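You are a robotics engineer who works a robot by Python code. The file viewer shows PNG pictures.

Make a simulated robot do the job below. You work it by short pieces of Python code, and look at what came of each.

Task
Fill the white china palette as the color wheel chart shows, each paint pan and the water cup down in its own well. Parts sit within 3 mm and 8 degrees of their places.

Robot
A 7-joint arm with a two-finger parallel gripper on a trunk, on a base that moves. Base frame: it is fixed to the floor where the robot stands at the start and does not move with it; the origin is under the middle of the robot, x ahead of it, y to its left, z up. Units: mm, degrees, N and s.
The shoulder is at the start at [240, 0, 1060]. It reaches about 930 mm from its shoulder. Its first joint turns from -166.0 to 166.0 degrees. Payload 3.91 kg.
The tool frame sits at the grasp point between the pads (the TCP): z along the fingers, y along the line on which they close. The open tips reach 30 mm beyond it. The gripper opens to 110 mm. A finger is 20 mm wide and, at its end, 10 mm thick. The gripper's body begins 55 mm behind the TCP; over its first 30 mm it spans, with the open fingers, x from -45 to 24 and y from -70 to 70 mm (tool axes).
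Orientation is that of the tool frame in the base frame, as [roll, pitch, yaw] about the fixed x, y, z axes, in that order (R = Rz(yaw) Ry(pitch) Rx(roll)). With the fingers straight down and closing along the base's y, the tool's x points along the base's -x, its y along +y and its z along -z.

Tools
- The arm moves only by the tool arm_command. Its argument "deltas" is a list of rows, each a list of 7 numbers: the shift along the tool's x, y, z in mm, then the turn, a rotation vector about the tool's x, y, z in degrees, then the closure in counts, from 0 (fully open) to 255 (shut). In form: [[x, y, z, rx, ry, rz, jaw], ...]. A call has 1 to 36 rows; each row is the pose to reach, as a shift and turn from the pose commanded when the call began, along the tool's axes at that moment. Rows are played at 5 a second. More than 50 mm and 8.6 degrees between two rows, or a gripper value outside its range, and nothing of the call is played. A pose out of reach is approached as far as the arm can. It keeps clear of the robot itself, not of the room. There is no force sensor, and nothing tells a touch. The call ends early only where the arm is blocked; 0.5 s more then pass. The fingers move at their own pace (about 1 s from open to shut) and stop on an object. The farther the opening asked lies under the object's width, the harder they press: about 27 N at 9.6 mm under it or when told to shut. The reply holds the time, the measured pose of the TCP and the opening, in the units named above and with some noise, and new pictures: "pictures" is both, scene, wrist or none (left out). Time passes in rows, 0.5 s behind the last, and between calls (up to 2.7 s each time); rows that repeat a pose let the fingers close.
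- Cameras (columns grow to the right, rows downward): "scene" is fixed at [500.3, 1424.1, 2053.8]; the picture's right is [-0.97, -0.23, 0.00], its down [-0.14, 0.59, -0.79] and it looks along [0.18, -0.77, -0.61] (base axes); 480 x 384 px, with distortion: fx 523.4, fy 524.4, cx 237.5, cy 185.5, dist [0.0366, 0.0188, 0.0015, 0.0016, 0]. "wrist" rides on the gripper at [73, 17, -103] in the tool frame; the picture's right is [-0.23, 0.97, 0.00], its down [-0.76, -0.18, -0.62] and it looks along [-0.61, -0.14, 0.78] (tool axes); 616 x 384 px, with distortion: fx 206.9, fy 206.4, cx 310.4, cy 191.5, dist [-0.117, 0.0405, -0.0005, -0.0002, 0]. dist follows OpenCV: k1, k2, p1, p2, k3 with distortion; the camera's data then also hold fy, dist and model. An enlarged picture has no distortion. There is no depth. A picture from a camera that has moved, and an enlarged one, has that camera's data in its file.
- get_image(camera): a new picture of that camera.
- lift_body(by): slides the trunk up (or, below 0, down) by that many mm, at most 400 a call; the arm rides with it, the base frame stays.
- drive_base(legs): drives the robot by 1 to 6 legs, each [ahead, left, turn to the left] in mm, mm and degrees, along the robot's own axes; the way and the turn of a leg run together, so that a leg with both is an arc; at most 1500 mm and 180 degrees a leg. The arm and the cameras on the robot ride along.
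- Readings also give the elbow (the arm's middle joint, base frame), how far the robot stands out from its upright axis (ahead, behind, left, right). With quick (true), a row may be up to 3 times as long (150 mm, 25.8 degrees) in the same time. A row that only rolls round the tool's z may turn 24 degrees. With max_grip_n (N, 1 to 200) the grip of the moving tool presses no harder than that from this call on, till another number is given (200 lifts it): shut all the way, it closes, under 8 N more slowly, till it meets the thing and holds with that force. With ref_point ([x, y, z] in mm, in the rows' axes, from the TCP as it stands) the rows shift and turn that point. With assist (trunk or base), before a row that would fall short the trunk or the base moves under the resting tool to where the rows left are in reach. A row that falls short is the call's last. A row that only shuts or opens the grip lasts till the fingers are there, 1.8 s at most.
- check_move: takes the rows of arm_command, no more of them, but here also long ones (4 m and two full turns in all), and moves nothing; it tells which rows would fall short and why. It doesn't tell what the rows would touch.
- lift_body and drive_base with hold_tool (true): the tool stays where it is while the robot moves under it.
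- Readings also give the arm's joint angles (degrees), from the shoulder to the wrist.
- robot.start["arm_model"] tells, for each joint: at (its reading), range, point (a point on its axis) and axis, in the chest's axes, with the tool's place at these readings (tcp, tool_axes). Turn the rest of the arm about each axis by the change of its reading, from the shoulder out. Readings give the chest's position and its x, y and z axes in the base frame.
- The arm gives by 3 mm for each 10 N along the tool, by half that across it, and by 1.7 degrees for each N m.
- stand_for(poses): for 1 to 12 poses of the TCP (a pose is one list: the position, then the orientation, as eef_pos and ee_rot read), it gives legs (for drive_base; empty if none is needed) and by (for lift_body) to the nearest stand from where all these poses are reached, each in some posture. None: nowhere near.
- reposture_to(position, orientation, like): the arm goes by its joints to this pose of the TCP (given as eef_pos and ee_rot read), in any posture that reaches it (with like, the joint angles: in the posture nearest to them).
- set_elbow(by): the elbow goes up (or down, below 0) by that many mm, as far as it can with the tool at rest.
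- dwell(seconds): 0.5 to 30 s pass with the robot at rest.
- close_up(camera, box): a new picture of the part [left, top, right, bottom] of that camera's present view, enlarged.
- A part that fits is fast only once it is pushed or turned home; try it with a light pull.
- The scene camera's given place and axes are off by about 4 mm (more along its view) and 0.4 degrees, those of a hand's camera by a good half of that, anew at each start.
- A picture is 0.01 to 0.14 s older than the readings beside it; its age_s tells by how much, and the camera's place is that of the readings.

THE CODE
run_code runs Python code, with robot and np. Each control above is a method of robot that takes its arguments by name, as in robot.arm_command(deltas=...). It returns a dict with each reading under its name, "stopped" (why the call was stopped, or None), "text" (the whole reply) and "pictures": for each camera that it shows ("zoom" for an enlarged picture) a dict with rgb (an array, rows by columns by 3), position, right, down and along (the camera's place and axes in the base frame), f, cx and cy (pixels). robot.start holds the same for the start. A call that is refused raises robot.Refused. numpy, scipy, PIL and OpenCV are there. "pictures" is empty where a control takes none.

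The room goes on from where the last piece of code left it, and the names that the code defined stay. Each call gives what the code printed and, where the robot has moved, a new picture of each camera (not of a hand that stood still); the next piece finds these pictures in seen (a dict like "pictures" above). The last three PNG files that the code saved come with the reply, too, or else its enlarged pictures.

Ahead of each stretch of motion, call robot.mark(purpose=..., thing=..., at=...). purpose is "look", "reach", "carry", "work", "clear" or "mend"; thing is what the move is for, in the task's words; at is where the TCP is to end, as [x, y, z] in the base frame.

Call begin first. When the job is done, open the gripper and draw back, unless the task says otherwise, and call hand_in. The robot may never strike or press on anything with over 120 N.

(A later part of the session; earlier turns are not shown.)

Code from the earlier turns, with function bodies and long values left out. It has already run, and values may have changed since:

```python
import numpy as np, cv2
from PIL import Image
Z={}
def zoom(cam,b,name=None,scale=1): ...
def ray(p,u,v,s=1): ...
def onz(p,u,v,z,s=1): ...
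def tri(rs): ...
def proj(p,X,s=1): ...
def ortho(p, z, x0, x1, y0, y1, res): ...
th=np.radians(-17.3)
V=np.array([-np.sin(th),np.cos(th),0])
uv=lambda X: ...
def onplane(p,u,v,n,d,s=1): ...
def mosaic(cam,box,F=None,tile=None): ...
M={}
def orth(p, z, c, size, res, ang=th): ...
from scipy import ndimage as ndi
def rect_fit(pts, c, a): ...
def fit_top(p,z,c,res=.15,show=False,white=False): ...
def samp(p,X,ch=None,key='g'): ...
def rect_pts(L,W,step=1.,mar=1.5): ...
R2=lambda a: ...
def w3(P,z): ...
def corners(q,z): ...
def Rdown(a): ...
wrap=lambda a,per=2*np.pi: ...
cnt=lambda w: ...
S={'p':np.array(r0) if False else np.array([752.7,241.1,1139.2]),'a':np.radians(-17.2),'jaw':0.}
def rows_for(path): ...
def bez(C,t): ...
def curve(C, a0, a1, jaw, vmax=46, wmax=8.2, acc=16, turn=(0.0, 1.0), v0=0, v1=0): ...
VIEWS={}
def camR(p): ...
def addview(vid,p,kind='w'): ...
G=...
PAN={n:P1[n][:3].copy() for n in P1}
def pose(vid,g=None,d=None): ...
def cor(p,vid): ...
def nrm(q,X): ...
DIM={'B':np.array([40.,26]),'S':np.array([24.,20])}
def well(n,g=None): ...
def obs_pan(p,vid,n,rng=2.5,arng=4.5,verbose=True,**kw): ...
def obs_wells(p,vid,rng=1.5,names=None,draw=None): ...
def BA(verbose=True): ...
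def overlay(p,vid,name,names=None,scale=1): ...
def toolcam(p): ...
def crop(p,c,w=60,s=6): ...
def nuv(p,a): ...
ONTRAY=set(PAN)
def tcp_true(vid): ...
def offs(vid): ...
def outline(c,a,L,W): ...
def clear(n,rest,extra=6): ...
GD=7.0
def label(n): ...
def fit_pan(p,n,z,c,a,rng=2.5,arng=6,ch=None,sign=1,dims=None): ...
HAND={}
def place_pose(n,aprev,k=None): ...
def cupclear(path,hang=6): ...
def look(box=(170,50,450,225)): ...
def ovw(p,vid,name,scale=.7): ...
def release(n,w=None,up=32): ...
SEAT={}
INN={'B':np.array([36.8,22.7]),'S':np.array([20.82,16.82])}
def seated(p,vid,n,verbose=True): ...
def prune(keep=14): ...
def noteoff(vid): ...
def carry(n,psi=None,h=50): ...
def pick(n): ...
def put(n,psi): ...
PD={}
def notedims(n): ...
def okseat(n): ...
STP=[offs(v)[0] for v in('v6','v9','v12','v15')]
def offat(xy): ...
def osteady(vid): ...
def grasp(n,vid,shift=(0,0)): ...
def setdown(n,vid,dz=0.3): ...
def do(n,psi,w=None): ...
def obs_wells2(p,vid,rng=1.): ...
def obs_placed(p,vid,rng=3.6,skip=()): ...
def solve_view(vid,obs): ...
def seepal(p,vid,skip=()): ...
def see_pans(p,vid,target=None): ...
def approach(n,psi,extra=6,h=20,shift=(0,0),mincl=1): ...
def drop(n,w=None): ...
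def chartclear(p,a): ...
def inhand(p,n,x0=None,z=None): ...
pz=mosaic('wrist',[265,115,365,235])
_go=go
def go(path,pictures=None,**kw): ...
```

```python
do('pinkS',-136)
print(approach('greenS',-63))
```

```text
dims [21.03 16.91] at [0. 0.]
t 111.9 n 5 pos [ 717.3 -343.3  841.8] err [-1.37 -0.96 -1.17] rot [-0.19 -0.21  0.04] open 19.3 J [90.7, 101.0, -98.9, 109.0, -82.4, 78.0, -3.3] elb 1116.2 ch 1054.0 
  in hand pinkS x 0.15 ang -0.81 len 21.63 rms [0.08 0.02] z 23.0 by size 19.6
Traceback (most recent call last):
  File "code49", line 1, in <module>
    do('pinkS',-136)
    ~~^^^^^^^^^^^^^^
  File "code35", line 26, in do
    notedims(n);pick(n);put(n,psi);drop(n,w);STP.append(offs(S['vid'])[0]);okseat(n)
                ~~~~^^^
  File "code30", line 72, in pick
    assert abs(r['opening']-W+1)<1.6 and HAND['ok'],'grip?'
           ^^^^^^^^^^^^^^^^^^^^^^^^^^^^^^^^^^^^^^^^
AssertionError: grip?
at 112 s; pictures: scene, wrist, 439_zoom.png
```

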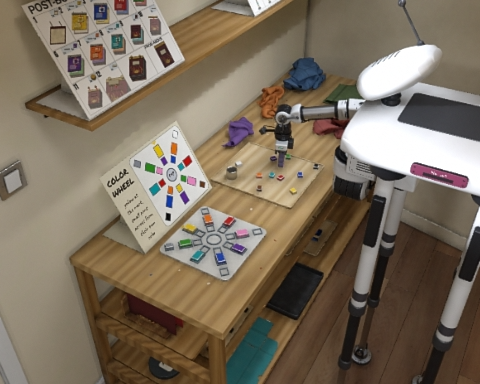

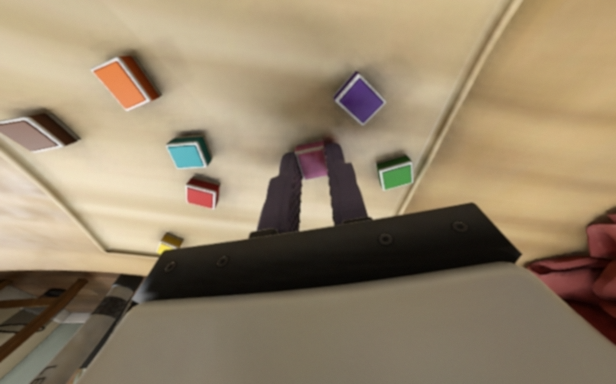

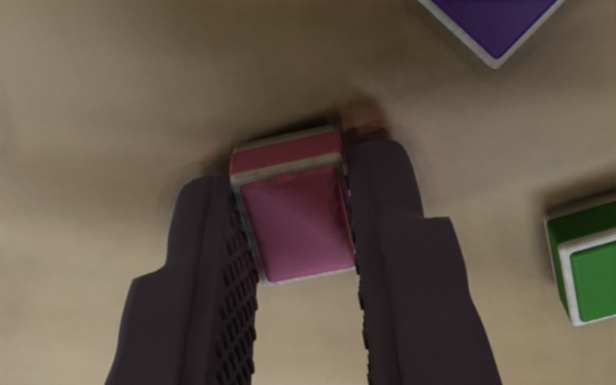

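```python
def inhand(p,n,x0=None,z=None):
    q=toolcam(p);z=(30-GD if x0 is None else HAND['z']) if z is None else z
    D=PD.get(n,INN[n[-1]]);zc=q['position'][2];L=D[0]
    col=np.nanmedian(samp(q,w3(np.random.RandomState(0).uniform(-3,3,(30,2)),z)),0);ch=int(np.argmin(col));cx=int(np.argmax(col))
    xs=np.arange(-L/2-8,L/2+8,.05);ys=np.linspace(-6,6,25)
    def ends(z,x0):
        v=np.nan_to_num(samp(q,w3(np.stack(np.meshgrid(xs,ys),-1),z)))
        v=100*(v[...,ch]+5)/(v[...,cx]+5) if n[:-1] in('pink','brown') else v[...,ch]
        d=ndi.gaussian_filter1d(np.log(v+10),3,axis=1,order=1,mode='nearest');dm=d.mean(0)
        cs=np.arange(-4,4,.05) if x0 is None else x0+np.arange(-2,2,.05)
        mx=ndi.maximum_filter1d(dm,9);mn=ndi.maximum_filter1d(-dm,9)
        sc=np.minimum(np.interp(cs+L/2,xs,mx),np.interp(cs-L/2,xs,mn))+.3*(np.interp(cs+L/2,xs,mx)+np.interp(cs-L/2,xs,mn));c=cs[np.argmax(sc)]
        dl=ndi.gaussian_filter1d(v,3,axis=1,order=1,mode='nearest');out=[]
        for s in(1,-1):
            m=np.abs(xs-c-s*L/2)<.7;dd=s*dl[:,m];w=np.clip(dd-.6*dd.max(1,keepdims=True),0,None);e=(w*xs[m]).sum(1)/np.maximum(w.sum(1),1e-9)
            k=np.polyfit(ys,e,1);out.append((k[1],k[0],np.std(e-np.polyval(k,ys))))
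        return np.array(out)
    o=ends(z,x0);zs=(z-zc)*L/(o[0,0]-o[1,0])+zc
    if x0 is None and abs(zs-z)<3:z=.4*zs+.6*z;o=ends(z,None)
    x=o[:,0].mean();a=-np.arctan(o[:,1].mean())
    print('  in hand',n,'x',round(x,2),'ang',round(np.degrees(a),2),'len',round(o[0,0]-o[1,0],2),'rms',o[:,2],'z',round(z,1),'by size',round(zs,1))
    HAND.update(n=n,xy=np.array([x,-.15]),a=a*.5,z=z,ok=abs(zs-z)<3 and o[:,2].max()<.2 and abs(a)<.04)
pz=mosaic('wrist',[265,125,365,188]);inhand(pz,'pinkS');print(HAND)
o,_=orth(toolcam(pz),HAND['z'],[0,0],40,.06,np.pi);Image.fromarray(o).save('o1.png')
```

```text
in hand pinkS x 0.44 ang -0.22 len 21.23 rms [0.02 0.01] z 22.2 by size 21.1
{'n': 'pinkS', 'xy': array([ 0.44, -0.15]), 'a': np.float64(-0.0019320895749690317), 'z': np.float64(22.222372349134627), 'ok': np.True_}
at 112 s; pictures: o1.png
```

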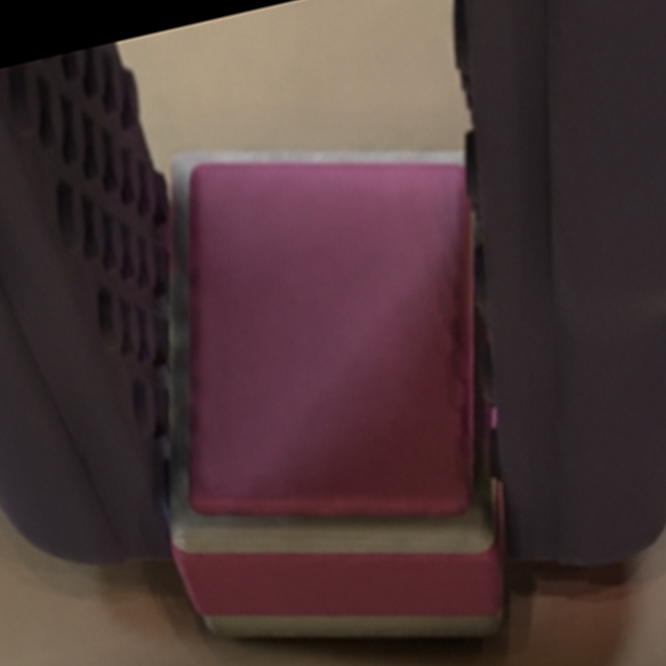

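```python
ONTRAY.discard('pinkS')
put('pinkS',-136);drop('pinkS');STP.append(offs(S['vid'])[0]);okseat('pinkS')
STT=np.array([-.5,-.9,-.1])
print(approach('greenS',-63))
```

```text
psi -136 cup 69.7 69.7 every row is in reach
t 115.6 n 16 pos [926.  177.1 858.9] err [-1.94 -0.2   0.1 ] rot [ 0.18  0.09 -0.3 ] open 19.3 J [18.1, 103.3, -99.2, 102.8, -78.6, 78.1, 38.7] elb 1133.7 ch 1053.7 
  in hand pinkS x 0.42 ang -0.29 len 21.11 rms [0.01 0.01] z 22.2 by size 21.7
  landmarks ['blueB', 'orangeB', 'yellowB', 'greenB', 'tealB'] edges 27 / 27 med 0.08 offs [-1.6  -0.96  0.12] [ 0.23  0.02 -0.28] d [-1.05 -0.54  0.07  0.1  -0.04 -0.01]
  correction [  0.33   0.05 -13.3 ] 0.13
t 116.7 n 4 pos [926.7 175.5 845.3] err [-1.57 -1.85 -0.2 ] rot [ 0.18  0.09 -0.43] open 19.3 J [17.9, 102.4, -100.5, 102.7, -79.8, 77.1, 38.8] elb 1122.3 ch 1053.7 
  in hand pinkS x 0.4 ang -0.21 len 21.12 rms [0.01 0.02] z 22.2 by size 21.7
t 118.3 n 4 pos [927.4 177.1 878.5] err [-0.87 -0.25  1.  ] rot [0.18 0.09 0.17] open 32.2 J [18.4, 104.7, -97.6, 102.4, -76.9, 79.5, 37.6] elb 1139.4 ch 1053.7 
  landmarks ['blueB', 'orangeB', 'yellowB', 'greenB', 'tealB'] edges 28 / 28 med 0.09 offs [-0.66 -1.29 -0.52] [ 0.26 -0.01  0.12] d [ 0.22 -0.19 -1.08  0.1  -0.18 -0.  ]
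  seated pinkS off [-0.4 -0.4] ang 0.21 size [20.98 16.88] dz by size 0.9 e 0.01 cover 100
  greenS psi -63 clear (19.6, 'purpleS') cup 68.7 every row is in reach
t 122.1 n 17 pos [ 698.6 -401.1  870.2] err [ 1.74 -0.24  0.36] rot [ 0.21 -0.07 -0.09] open 32.2 J [93.1, 96.7, -92.4, 100.3, -83.6, 86.4, -109.5] elb 1094.6 ch 1053.7 
  target moved by [ 0.03 -0.04]
  saw ['greenS', 'purpleS'] shift [-0.74 -0.25]
  offs [ 1.02  0.09 -0.22] [ 0.33 -0.14 -0.26] d [ 0.65  0.35  0.12  0.03 -0.04 -0.16]
True
at 122 s; pictures: scene, wrist, o2.png, o3.png, o1.png
```

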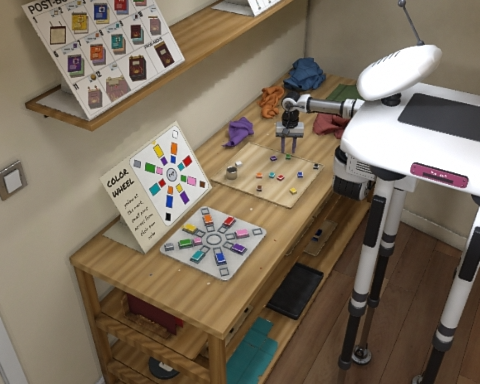

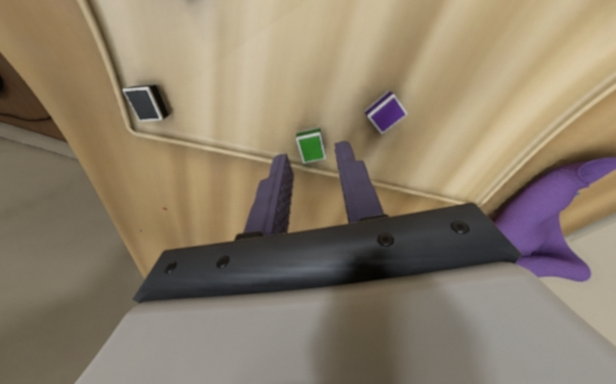

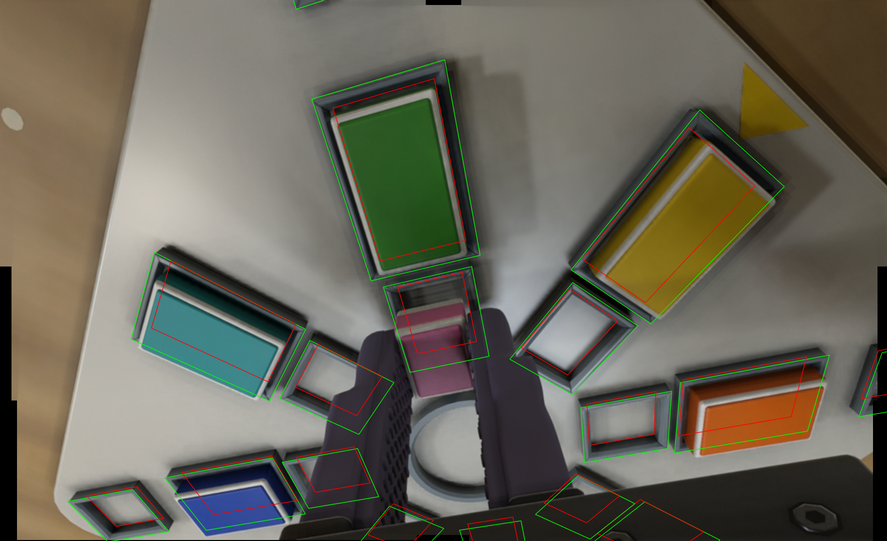

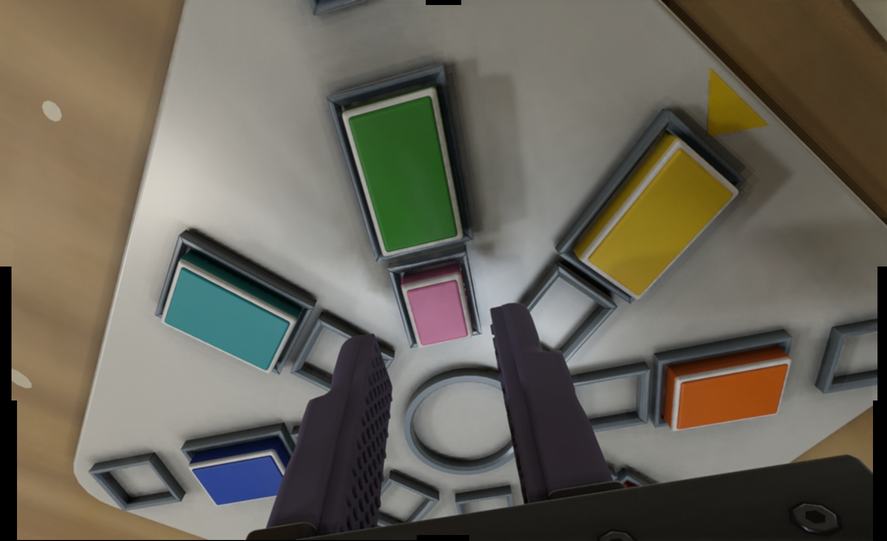

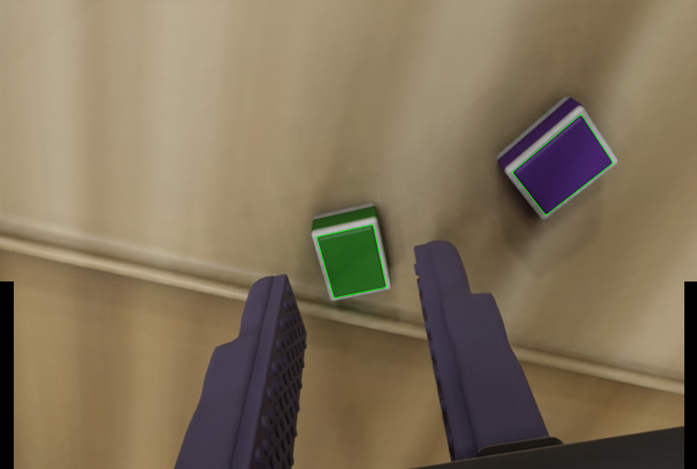

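```python
def foot(n,extra,name,z=None,shift=(0,0)):
    z=G['zt'][0]-14 if z is None else z
    q=cor(S['pic'],S['vid']);c,a=PAN[n][:2]+shift,S['a'];o,f=orth(q,z,c,100,.125,a);W=DIM[n[-1]][1]
    for s in(1,-1):
        x0,x1=s*(W/2+extra),s*(W/2+extra+11.3);cv2.rectangle(o,(int(400+x0*8),320),(int(400+x1*8),480),(255,0,0),1)
    Image.fromarray(o).save(name)
foot('greenS',6,'o1.png')
q=cor(M['t3'],'v3')
# rim height on the near side: the outer base line and the inner base line are hidden in turn; use both cameras
o,_=orth(cor(Z['board2'],'s'),G['zt'][0]-14,PAN['greenS'][:2],100,.125,S['a']);Image.fromarray(o).save('o2.png')
```

```text
at 122 s; pictures: o1.png, o2.png
```

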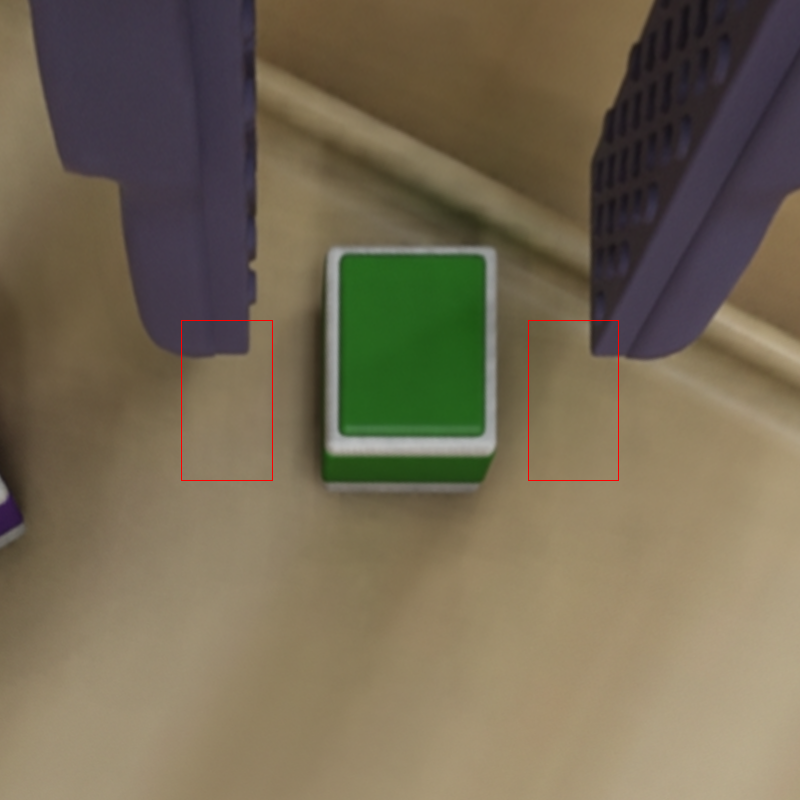

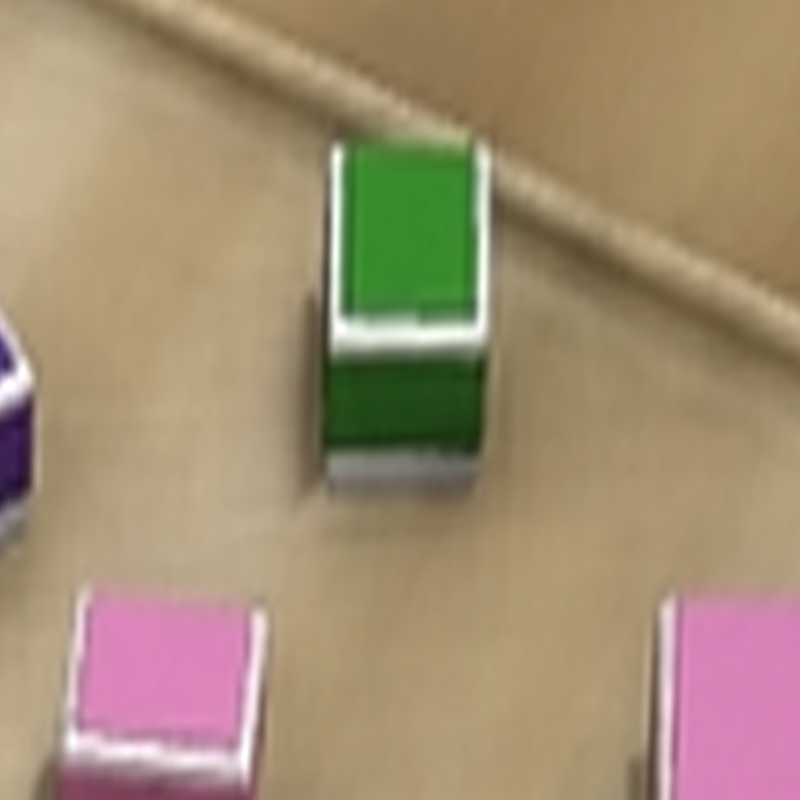

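```python
do('greenS',-136)
print(approach('brownS',-70))
```

```text
dims [20.96 16.8 ] at [ 0. -0.]
t 124.5 n 5 pos [ 695.1 -402.   842.3] err [-1.33 -0.8  -0.58] rot [ 0.11 -0.08  0.16] open 19.4 J [93.0, 94.7, -94.9, 100.6, -86.0, 84.3, -109.2] elb 1080.0 ch 1053.7 
  in hand greenS x -0.31 ang -0.17 len 21.16 rms [0.01 0.01] z 22.2 by size 21.1
  psi -136 cup 101.4 101.4 every row is in reach
t 128.2 n 16 pos [825.7 124.9 858.1] err [ 0.47 -0.53 -0.69] rot [-0.09 -0.27  0.08] open 19.4 J [32.6, 106.3, -97.5, 125.5, -80.9, 74.7, 46.5] elb 1153.4 ch 1056.0 
  in hand greenS x -0.34 ang -0.23 len 21.17 rms [0.01 0.01] z 22.2 by size 21.0
  landmarks ['redB', 'purpleB'] edges 25 / 29 med 0.08 offs [-0.25 -0.8  -1.7 ] [ 0.07 -0.13  0.  ] d [ 0.31 -0.36 -1.52  0.11  0.03 -0.01]
  correction [ -0.08  -0.01 -12.75] -0.03
t 129.2 n 4 pos [824.5 125.5 845.9] err [-0.65  0.08 -0.14] rot [ 0.   -0.22  0.21] open 19.4 J [32.1, 105.5, -99.2, 125.5, -82.5, 73.8, 47.0] elb 1148.3 ch 1056.0 
  in hand greenS x -0.33 ang -0.22 len 21.16 rms [0.01 0.01] z 22.2 by size 21.1
t 130.8 n 4 pos [823.5 124.4 876.9] err [-1.65 -1.02 -1.14] rot [-0.09 -0.27  0.21] open 32.3 J [33.5, 107.8, -94.9, 125.6, -78.2, 75.9, 45.8] elb 1164.5 ch 1056.0 
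  landmarks ['redB', 'purpleB', 'pinkB'] edges 38 / 38 med 0.08 offs [-1.51 -1.54 -1.75] [ 0.03 -0.13  0.06] d [ 0.47 -0.41 -1.27  0.06  0.07 -0.14]
  seated greenS off [-0.41 -0.51] ang 0.03 size [20.91 16.79] dz by size 0.2 e 0.01 cover 100
  brownS psi -70 clear (61.5, 'orangeS') cup 85.3 every row is in reach
t 133.7 n 12 pos [ 771.3 -162.9  869.4] err [-3.55 -0.7  -0.44] rot [ 0.11 -0.19 -0.11] open 32.3 J [77.6, 98.8, -91.3, 125.6, -83.6, 83.7, -62.4] elb 1110.2 ch 1055.1 
  target moved by [0.01 0.01]
  saw ['brownS'] shift [0.67 0.94]
  offs [-2.21 -1.34 -1.01] [-0.02 -0.15 -0.06] d [-0.63 -0.75  0.36 -0.01  0.01  0.02]
True
at 134 s; pictures: scene, wrist, o2.png, o3.png, o1.png
```

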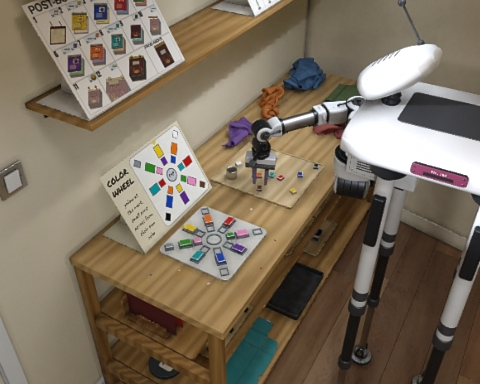

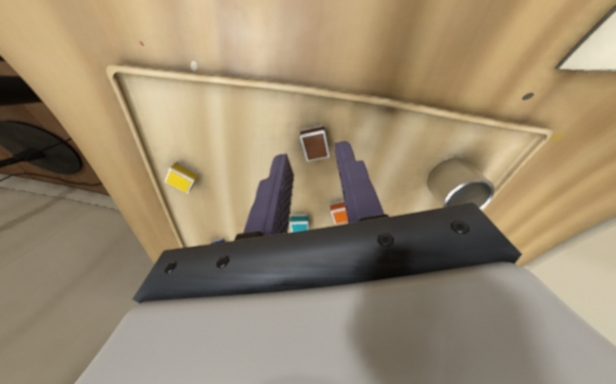

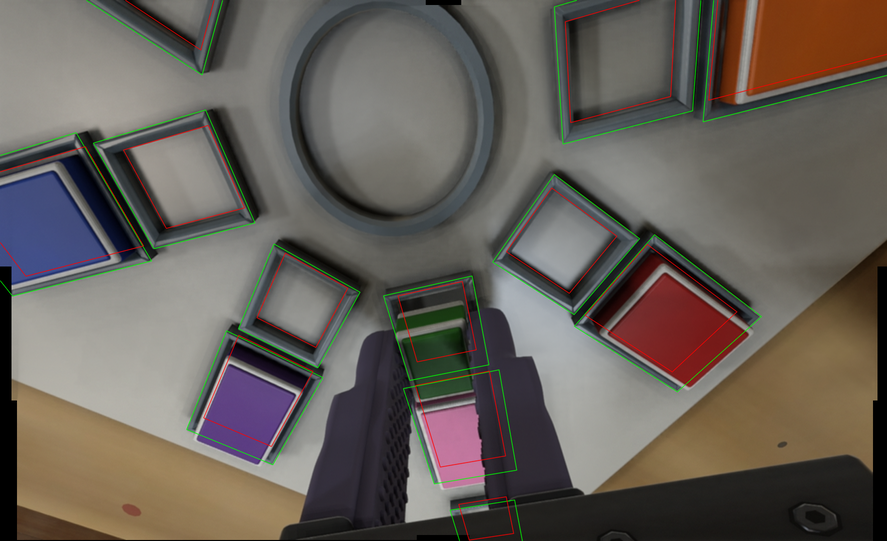

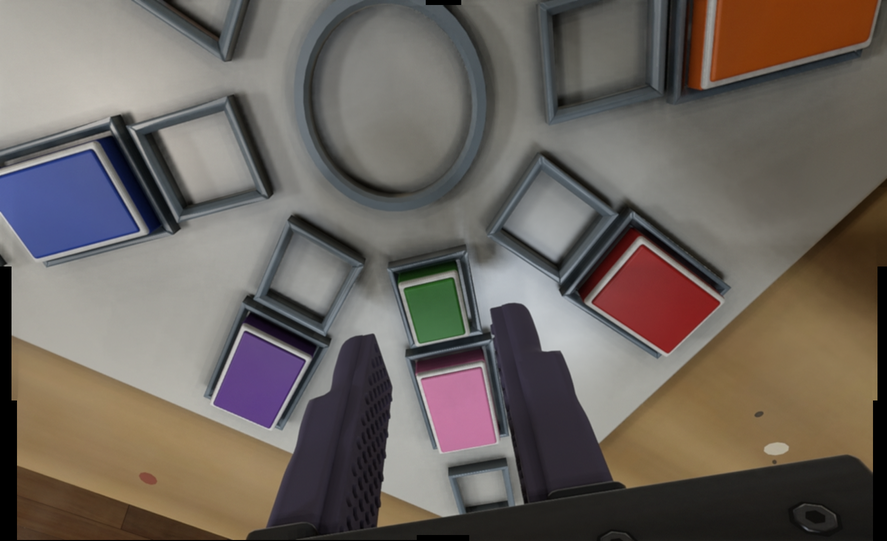

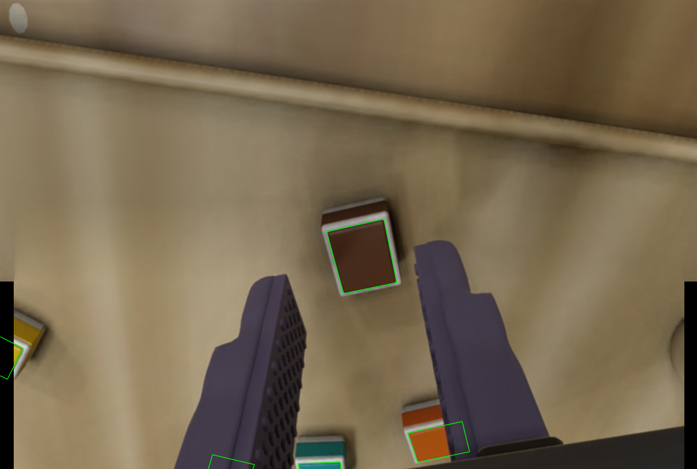

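```python
do('brownS',-136)
print(approach('orangeS',-156))
```

```text
dims [20.93 16.77] at [ 0. -0.]
t 136.1 n 5 pos [ 773.2 -161.3  842.8] err [-2.17  0.76 -0.32] rot [ 0.1  -0.1  -0.03] open 19.2 J [77.0, 97.1, -94.9, 125.6, -87.0, 81.9, -61.9] elb 1097.0 ch 1055.1 
  in hand brownS x -0.63 ang -0.41 len 20.85 rms [0.01 0.01] z 23.3 by size 23.8
  psi -136 cup 84.9 84.9 every row is in reach
t 138.9 n 12 pos [736.4  80.  858.2] err [-1.74 -1.44 -0.7 ] rot [ 0.31  0.27 -0.1 ] open 19.2 J [46.8, 108.7, -94.7, 142.3, -81.6, 72.3, 49.6] elb 1170.6 ch 1055.1 
  in hand brownS x -0.64 ang -0.27 len 20.81 rms [0.01 0.02] z 23.3 by size 24.1
  landmarks ['pinkB'] edges 5 / 5 med 0.03 offs [-1.69 -2.21 -0.85] [ 0.28  0.28 -0.12] d [-0.33 -0.45 -0.61 -0.02  0.    0.04]
Traceback (most recent call last):
  File "code54", line 1, in <module>
    do('brownS',-136)
    ~~^^^^^^^^^^^^^^^
  File "code35", line 26, in do
    notedims(n);pick(n);put(n,psi);drop(n,w);STP.append(offs(S['vid'])[0]);okseat(n)
                        ~~~^^^^^^^
  File "code30", line 82, in put
    assert ok and HAND['ok'],'check the hover'
           ^^^^^^^^^^^^^^^^^
AssertionError: check the hover
at 139 s; pictures: scene, wrist, o2.png
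```

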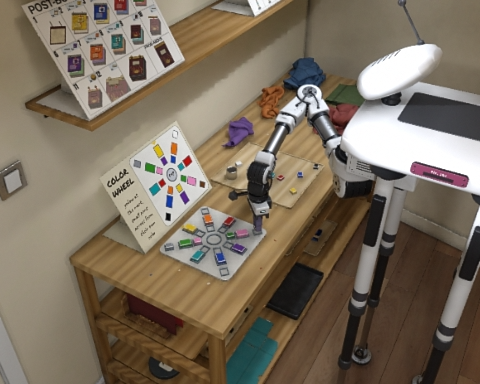

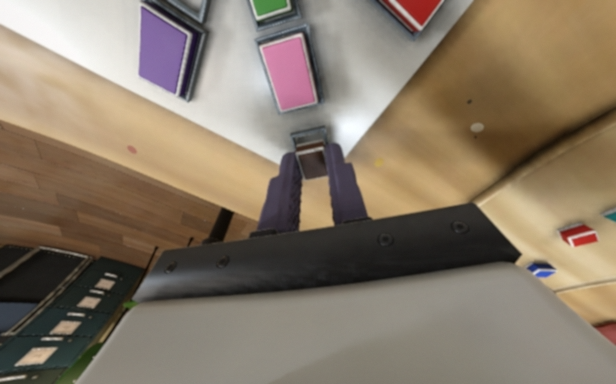

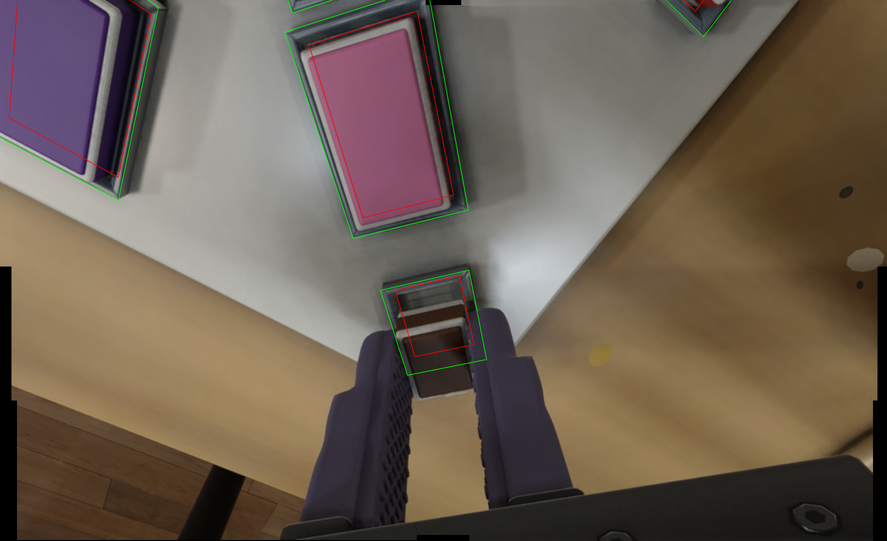

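```python
REL=[v for v in VIEWS if 'pc' in VIEWS[v] and VIEWS[v]['pc'][1]>-80 and 875<VIEWS[v]['pc'][2]<882]
print([(v,VIEWS[v]['pc'][:2].round(),round(np.degrees(VIEWS[v]['ac']-th)),offs(v)[0]) for v in REL])
def offat(xy,a=None):
    if xy[1]<-80:return STT
    a=S['a'] if a is None else a
    R=[v for v in VIEWS if 'pc' in VIEWS[v] and VIEWS[v]['pc'][1]>-80 and 875<VIEWS[v]['pc'][2]<882]
    w=np.array([1/(1+(np.linalg.norm(VIEWS[v]['pc'][:2]-xy)/120)**2+(np.degrees(VIEWS[v]['ac']-a)/70)**2) for v in R])**1.5
    return w@np.array([offs(v)[0] for v in R])/w.sum()
def put(n,psi):
    carry(n,psi)
    p,vid=look((150,30,480,235));inhand(p,n,HAND['xy'][0]);ok=seepal(p,vid);ovw(p,vid,'o2.png',.5)
    assert ok and HAND['ok'],'check the hover'
def seepal(p,vid,skip=()):
    VIEWS[vid]['d']=np.zeros(6)
    op,ns=obs_placed(p,vid,skip=skip)
    if op:solve_view(vid,op)
    ow=obs_wells2(p,vid,1.2 if op else 2.2)
    if len(ow)+len(op)<4:print('  too few landmarks');return False
    solve_view(vid,op+ow);ow=obs_wells2(p,vid,.7);r=solve_view(vid,op+ow);k=int((np.abs(r[len(op):])<.3).sum())
    print('  landmarks',ns,'edges',k,'/',len(ow),'med',round(float(np.median(np.abs(r))),2),'offs',offs(vid)[0],np.degrees(offs(vid)[1]),'d',VIEWS[vid]['d'])
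    return k+5*len(ns)>=9 and np.median(np.abs(r))<.2 and np.abs(VIEWS[vid]['d'][:3]).max()<2.6
print(offat(S['p'][:2]))
drop('brownS');okseat('brownS')
print(approach('orangeS',-156))
```

```text
[('v6', array([826., 248.]), -46, array([-0.03, -1.11, -0.4 ])), ('v9', array([921.,  61.]), -46, array([-0.63,  0.07, -0.89])), ('v12', array([971., 119.]), -1, array([-0.28,  0.29, -0.32])), ('v15', array([966., 196.]), 44, array([-0.54, -0.77, -0.38])), ('v18', array([844.,  56.]), -91, array([-0.05, -0.87, -0.31])), ('v21', array([908., 246.]), -91, array([-0.99, -1.14, -0.31])), ('v24', array([782., 182.]), -1, array([-0.03, -0.94, -1.47])), ('v28', array([788., 107.]), -136, array([-2.02, -0.53, -0.99])), ('v31', array([1014.,  221.]), -136, array([-0.5 , -2.45,  0.1 ])), ('v34', array([928., 177.]), -136, array([-0.66, -1.29, -0.52])), ('v37', array([825., 125.]), -136, array([-1.51, -1.54, -1.75]))]
[-1.2  -0.92 -0.96]
  correction [  0.7    0.38 -11.74] 0.14
t 140.0 n 3 pos [738.3  79.2 846.5] err [-0.54 -2.62 -0.67] rot [ 0.31  0.27 -0.14] open 19.2 J [45.8, 108.0, -97.0, 142.1, -83.9, 71.5, 50.4] elb 1162.5 ch 1055.1 
  in hand brownS x -0.66 ang -0.33 len 20.81 rms [0.02 0.02] z 23.3 by size 24.0
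t 141.5 n 4 pos [737.4  80.4 879.2] err [-1.44 -1.42  0.03] rot [ 0.27  0.13 -0.14] open 32.0 J [47.7, 110.0, -91.0, 141.9, -77.9, 73.6, 48.5] elb 1178.2 ch 1055.1 
  landmarks ['pinkB'] edges 10 / 10 med 0.09 offs [-0.94 -1.22 -3.01] [ 0.11  0.12 -0.25] d [-0.08  0.55 -2.56 -0.02 -0.01 -0.06]
  seated brownS off [-0.51  0.31] ang 0.03 size [20.88 16.76] dz by size -0.0 e 0.01 cover 100
  orangeS psi -156 clear (27.8, 'tealS') cup 56.6 every row is in reach
t 144.3 n 11 pos [ 788.8 -245.5  869.8] err [-2.12 -1.67 -0.04] rot [-0.11  0.09  0.14] open 32.0 J [78.9, 100.9, -94.2, 113.6, -81.8, 81.9, 9.7] elb 1119.5 ch 1055.1 
  target moved by [-0.01  0.  ]
  saw ['orangeS'] shift [-0.81  0.07]
  offs [-1.4  -0.87 -0.23] [-0.26  0.02  0.11] d [ 0.45 -0.05 -0.7  -0.   -0.02 -0.01]
True
at 144 s; pictures: scene, wrist, o3.png, o1.png
```

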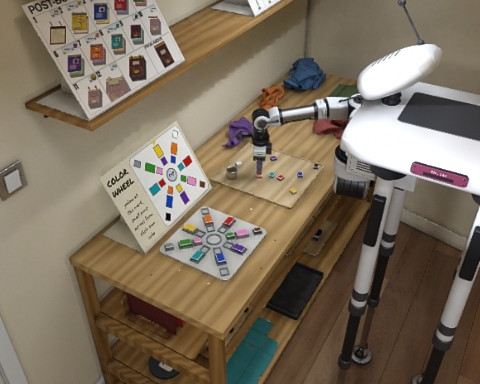

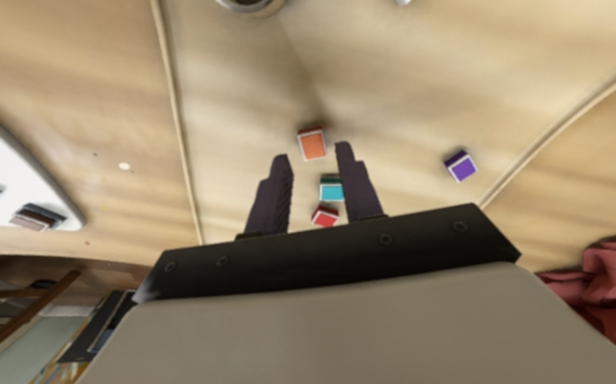

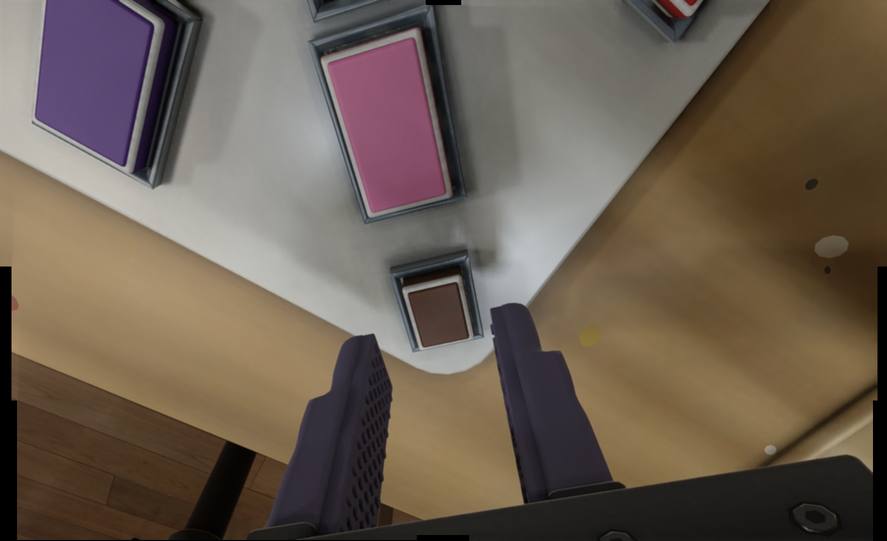

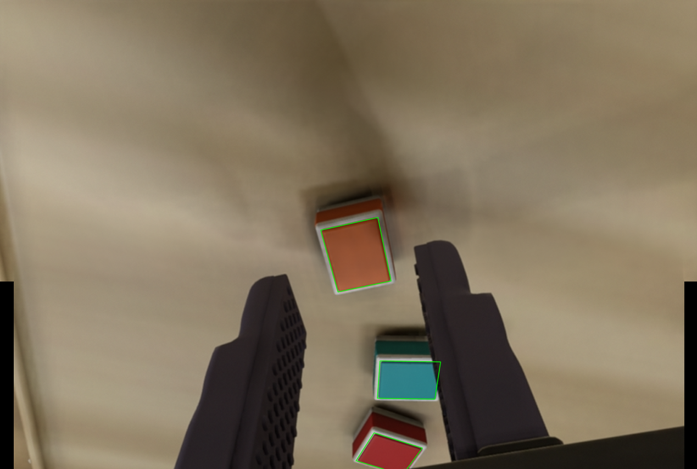

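```python
_offat=offat
def offat(xy,a=None):
    o=_offat(xy,a).copy()
    if xy[1]>-80:o[2]=-.3
    return o
STT=np.array([-.7,-.8,-.2])
do('orangeS',-46)
for n,m in(('redS','tealS'),('tealS','redS')):
    P=(outline(PAN[m][:2],PAN[m][2],23.8,19.8)-PAN[n][:2])@R2(PAN[n][2])
    for sx in(-4,-2,0,2,4):
        k=np.abs(P[:,0]-sx)<11.5;print(n,sx,'nearest',round(P[k,1][np.argmin(np.abs(P[k,1]))],1))
```

```text
dims [21.02 16.89] at [-0. -0.]
t 146.7 n 5 pos [ 790.2 -243.4  843.1] err [-1.12  0.51  0.15] rot [-0.21  0.08  0.07] open 19.0 J [78.3, 99.1, -97.1, 113.7, -84.6, 80.0, 10.3] elb 1109.7 ch 1055.1 
  in hand orangeS x 0.55 ang -0.52 len 21.06 rms [0.04 0.01] z 22.9 by size 22.7
  psi -46 cup 50.8 50.9 every row is in reach
t 150.8 n 18 pos [849.9 203.5 857. ] err [-1.32  0.38 -1.54] rot [-0.13 -0.18 -0.25] open 19.0 J [19.6, 97.6, -93.7, 116.3, -85.0, 83.4, -37.3] elb 1101.3 ch 1056.3 
  in hand orangeS x 0.58 ang -0.25 len 21.06 rms [0.01 0.01] z 22.9 by size 22.7
  landmarks ['blueB', 'greenB', 'tealB', 'purpleB', 'pinkS'] edges 29 / 31 med 0.09 offs [ 0.08 -0.26 -1.35] [-0.11 -0.15 -0.3 ] d [ 0.38  0.63  0.6   0.1  -0.03  0.02]
  correction [ -0.62  -0.46 -12.14] 0.32
t 151.6 n 3 pos [849.7 202.8 846.1] err [-0.91  0.14 -0.31] rot [-0.18 -0.09 -0.07] open 19.0 J [19.6, 96.2, -94.5, 116.6, -86.5, 83.3, -37.5] elb 1091.7 ch 1056.0 
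  in hand orangeS x 0.58 ang -0.26 len 21.05 rms [0.01 0.01] z 22.9 by size 22.7
t 153.3 n 4 pos [849.9 202.4 878.6] err [-0.71 -0.26  0.19] rot [-0.18 -0.09 -0.07] open 31.9 J [20.0, 98.5, -91.0, 116.4, -83.0, 85.4, -38.0] elb 1107.6 ch 1055.9 
  landmarks ['blueB', 'greenB', 'tealB', 'purpleB', 'pinkB', 'brownS'] edges 40 / 40 med 0.09 offs [ 0.1  -1.69 -1.29] [-0.07 -0.14 -0.15] d [ 1.57 -1.14 -1.53  0.08  0.02 -0.02]
  seated orangeS off [0.07 0.19] ang -0.02 size [20.94 16.8 ] dz by size 0.3 e 0.01 cover 100
redS -4 nearest -27.1
redS -2 nearest -26.0
redS 0 nearest -25.2
redS 2 nearest -24.5
redS 4 nearest -23.7
tealS -4 nearest 25.6
tealS -2 nearest 24.9
tealS 0 nearest 24.1
tealS 2 nearest 23.8
tealS 4 nearest 23.8
at 153 s; pictures: scene, wrist, o2.png, o3.png
```

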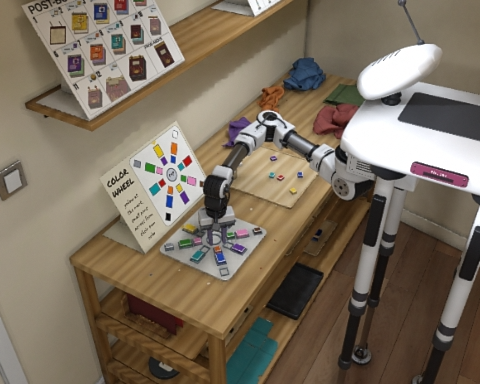

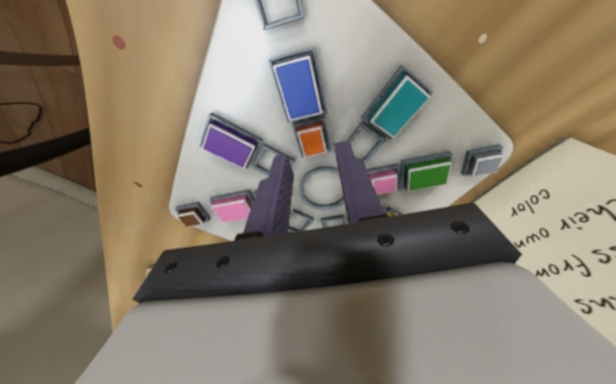

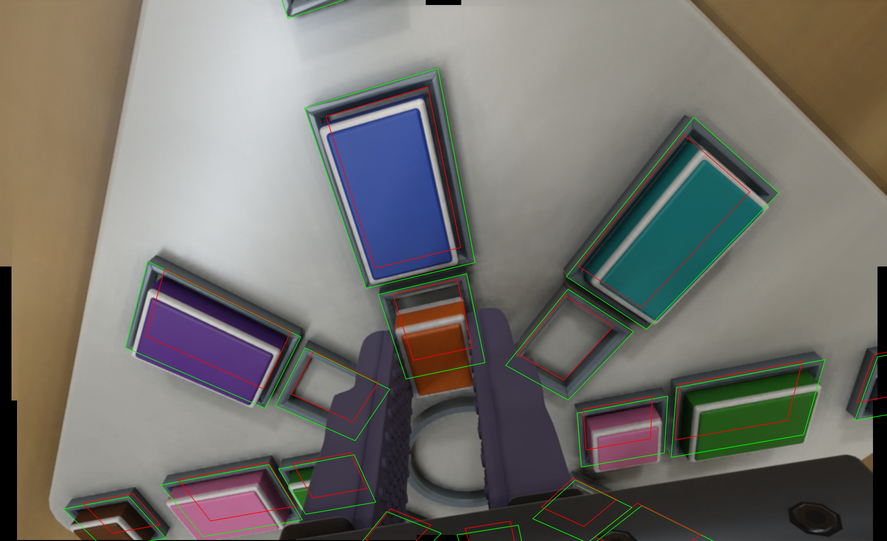

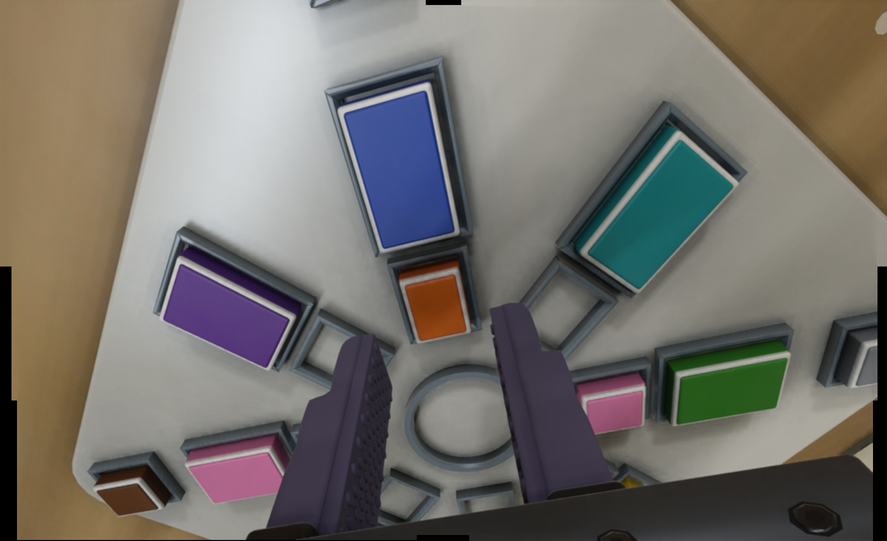

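```python
SH=R2(PAN['redS'][2])@[-4,1.2]
print(approach('redS',-103,extra=4,shift=SH,mincl=0))
SH=R2(PAN['redS'][2])@[-4,1.2]
foot('redS',4,'o2.png',z=G['zt'][0]-.7,shift=SH)
```

```text
redS psi -103 clear (0.2, 'tealS') cup 125.4 every row is in reach
t 156.7 n 14 pos [ 700.2 -251.7  871. ] err [-2.02 -1.13  1.06] rot [ 0.21 -0.24 -0.11] open 28.4 J [94.1, 96.6, -90.2, 125.1, -84.5, 85.8, -46.3] elb 1097.1 ch 1056.2 
  target moved by [0.   0.02]
  saw ['redS', 'tealS'] shift [-0.24 -1.05]
  offs [-1.09 -0.73 -0.51] [ 0.21 -0.13  0.01] d [ 0.16  0.75 -0.47  0.03  0.01  0.23]
True
at 157 s; pictures: scene, wrist, o1.png, o2.png
```

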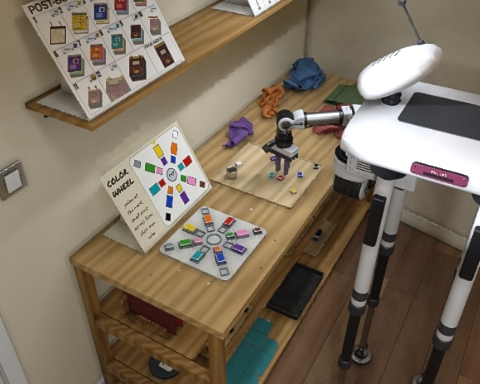

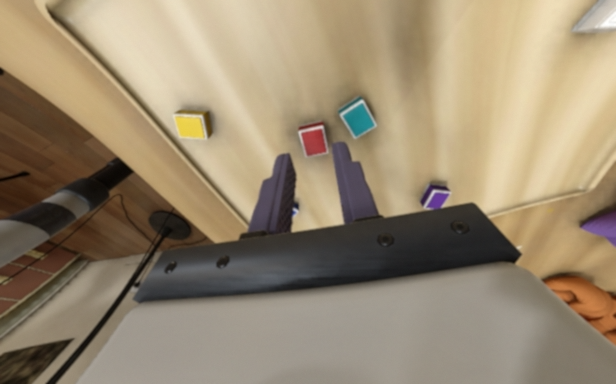

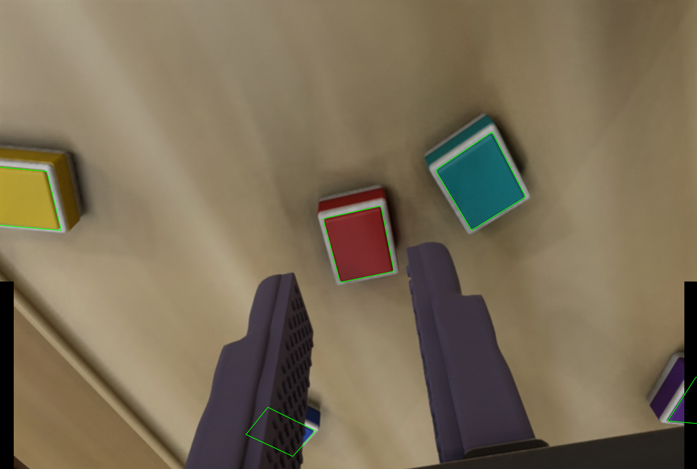

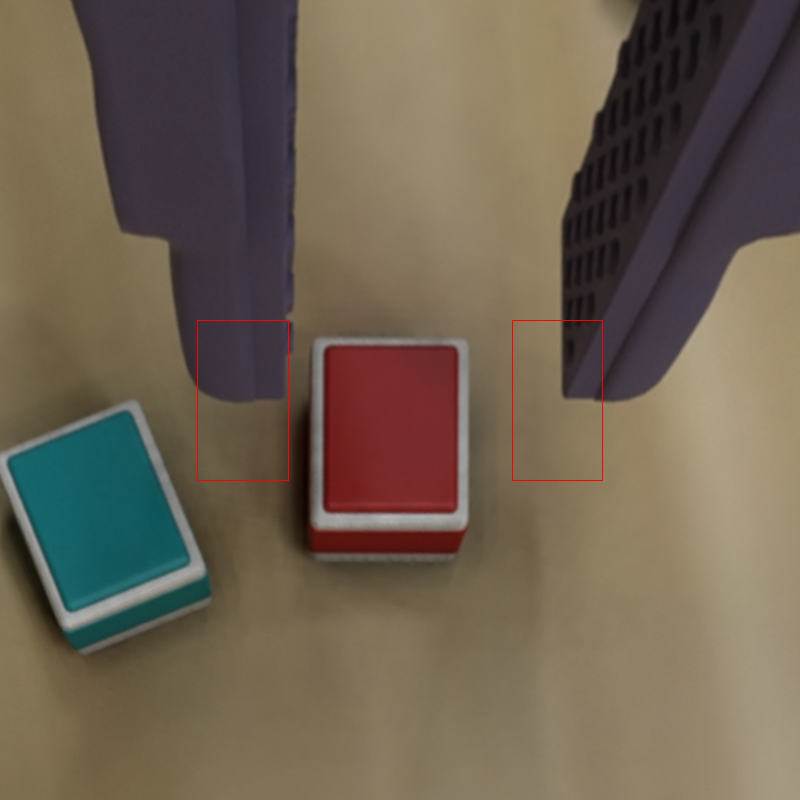

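```python
def pick(n,shift=(0,0),x0=None):
    r=grasp(n,S['vid'],shift);W=DIM[n[-1]][1]
    pz=mosaic('wrist',[265,125,365,188]);S['gp']=pz
    if x0 is not None:HAND['z']=22.8
    inhand(pz,n,x0)
    assert abs(r['opening']-W+1)<1.6 and HAND['ok'],'grip?'
    ONTRAY.discard(n)
notedims('redS');pick('redS',SH,4.);put('redS',-91);drop('redS',25.5);okseat('redS')
print(approach('tealS',-80))
```

```text
dims [20.93 16.79] at [ 0. -0.]
t 158.8 n 5 pos [ 700.9 -250.2  842.8] err [-1.43  0.36 -0.24] rot [ 0.21 -0.24  0.11] open 19.1 J [93.8, 95.0, -93.7, 125.2, -87.9, 83.9, -46.0] elb 1082.5 ch 1056.2 
  in hand redS x 4.8 ang 0.11 len 21.05 rms [0.01 0.01] z 22.8 by size 22.1
  psi -91 cup 117.5 117.5 every row is in reach
t 162.3 n 15 pos [892.5 202.4 859.5] err [-0.91  0.12  0.96] rot [-0.03 -0.1  -0.07] open 19.1 J [17.3, 98.7, -95.3, 108.3, -83.4, 82.3, 1.2] elb 1106.9 ch 1057.3 
  in hand redS x 4.81 ang -0.02 len 21.0 rms [0.01 0.02] z 22.8 by size 22.4
  landmarks ['blueB', 'yellowB', 'greenB', 'tealB', 'purpleB', 'pinkS'] edges 27 / 28 med 0.09 offs [-0.91 -0.29 -0.7 ] [-0.08 -0.01 -0.17] d [ 0.95 -0.29 -0.57  0.05  0.03 -0.05]
  correction [  0.02  -0.29 -12.4 ] 0.03
t 163.3 n 4 pos [891.7 202.3 846.1] err [-1.74  0.31 -0.04] rot [-0.06 -0.19 -0.1 ] open 19.1 J [17.1, 97.9, -96.5, 108.3, -84.7, 81.4, 1.4] elb 1103.8 ch 1057.4 
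  in hand redS x 4.82 ang 0.04 len 20.99 rms [0.01 0.01] z 22.8 by size 22.4
t 164.8 n 4 pos [891.7 200.7 877.9] err [-1.74 -1.29 -0.24] rot [-0.06 -0.19 -0.1 ] open 25.1 J [17.7, 100.2, -93.5, 108.3, -81.6, 83.6, 0.9] elb 1116.7 ch 1057.3 
  landmarks ['blueB', 'yellowB', 'greenB', 'tealB', 'purpleB', 'pinkS'] edges 40 / 40 med 0.09 offs [-0.85 -1.29 -1.39] [-0.08 -0.16 -0.23] d [ 0.   -0.52 -1.02  0.02 -0.09 -0.08]
  seated redS off [0.33 0.34] ang -0.35 size [20.87 16.75] dz by size -0.1 e 0.01 cover 100
  tealS psi -80 clear (73.6, 'blueS') cup 85.6 every row is in reach
t 168.0 n 14 pos [ 741.2 -259.4  868.4] err [-0.65 -2.43 -1.54] rot [ 0.13  0.18 -0.13] open 32.2 J [87.4, 95.8, -90.2, 118.8, -84.9, 87.2, -68.2] elb 1087.1 ch 1053.2 
  target moved by [ 0.01 -0.02]
  saw ['blueS', 'tealS'] shift [-0.47 -1.87]
  offs [-1.44 -1.54 -1.69] [-0.04  0.16 -0.21] d [-0.17  1.25 -1.12  0.03 -0.02  0.05]
True
at 168 s; pictures: scene, wrist, o2.png, o3.png, o1.png
```

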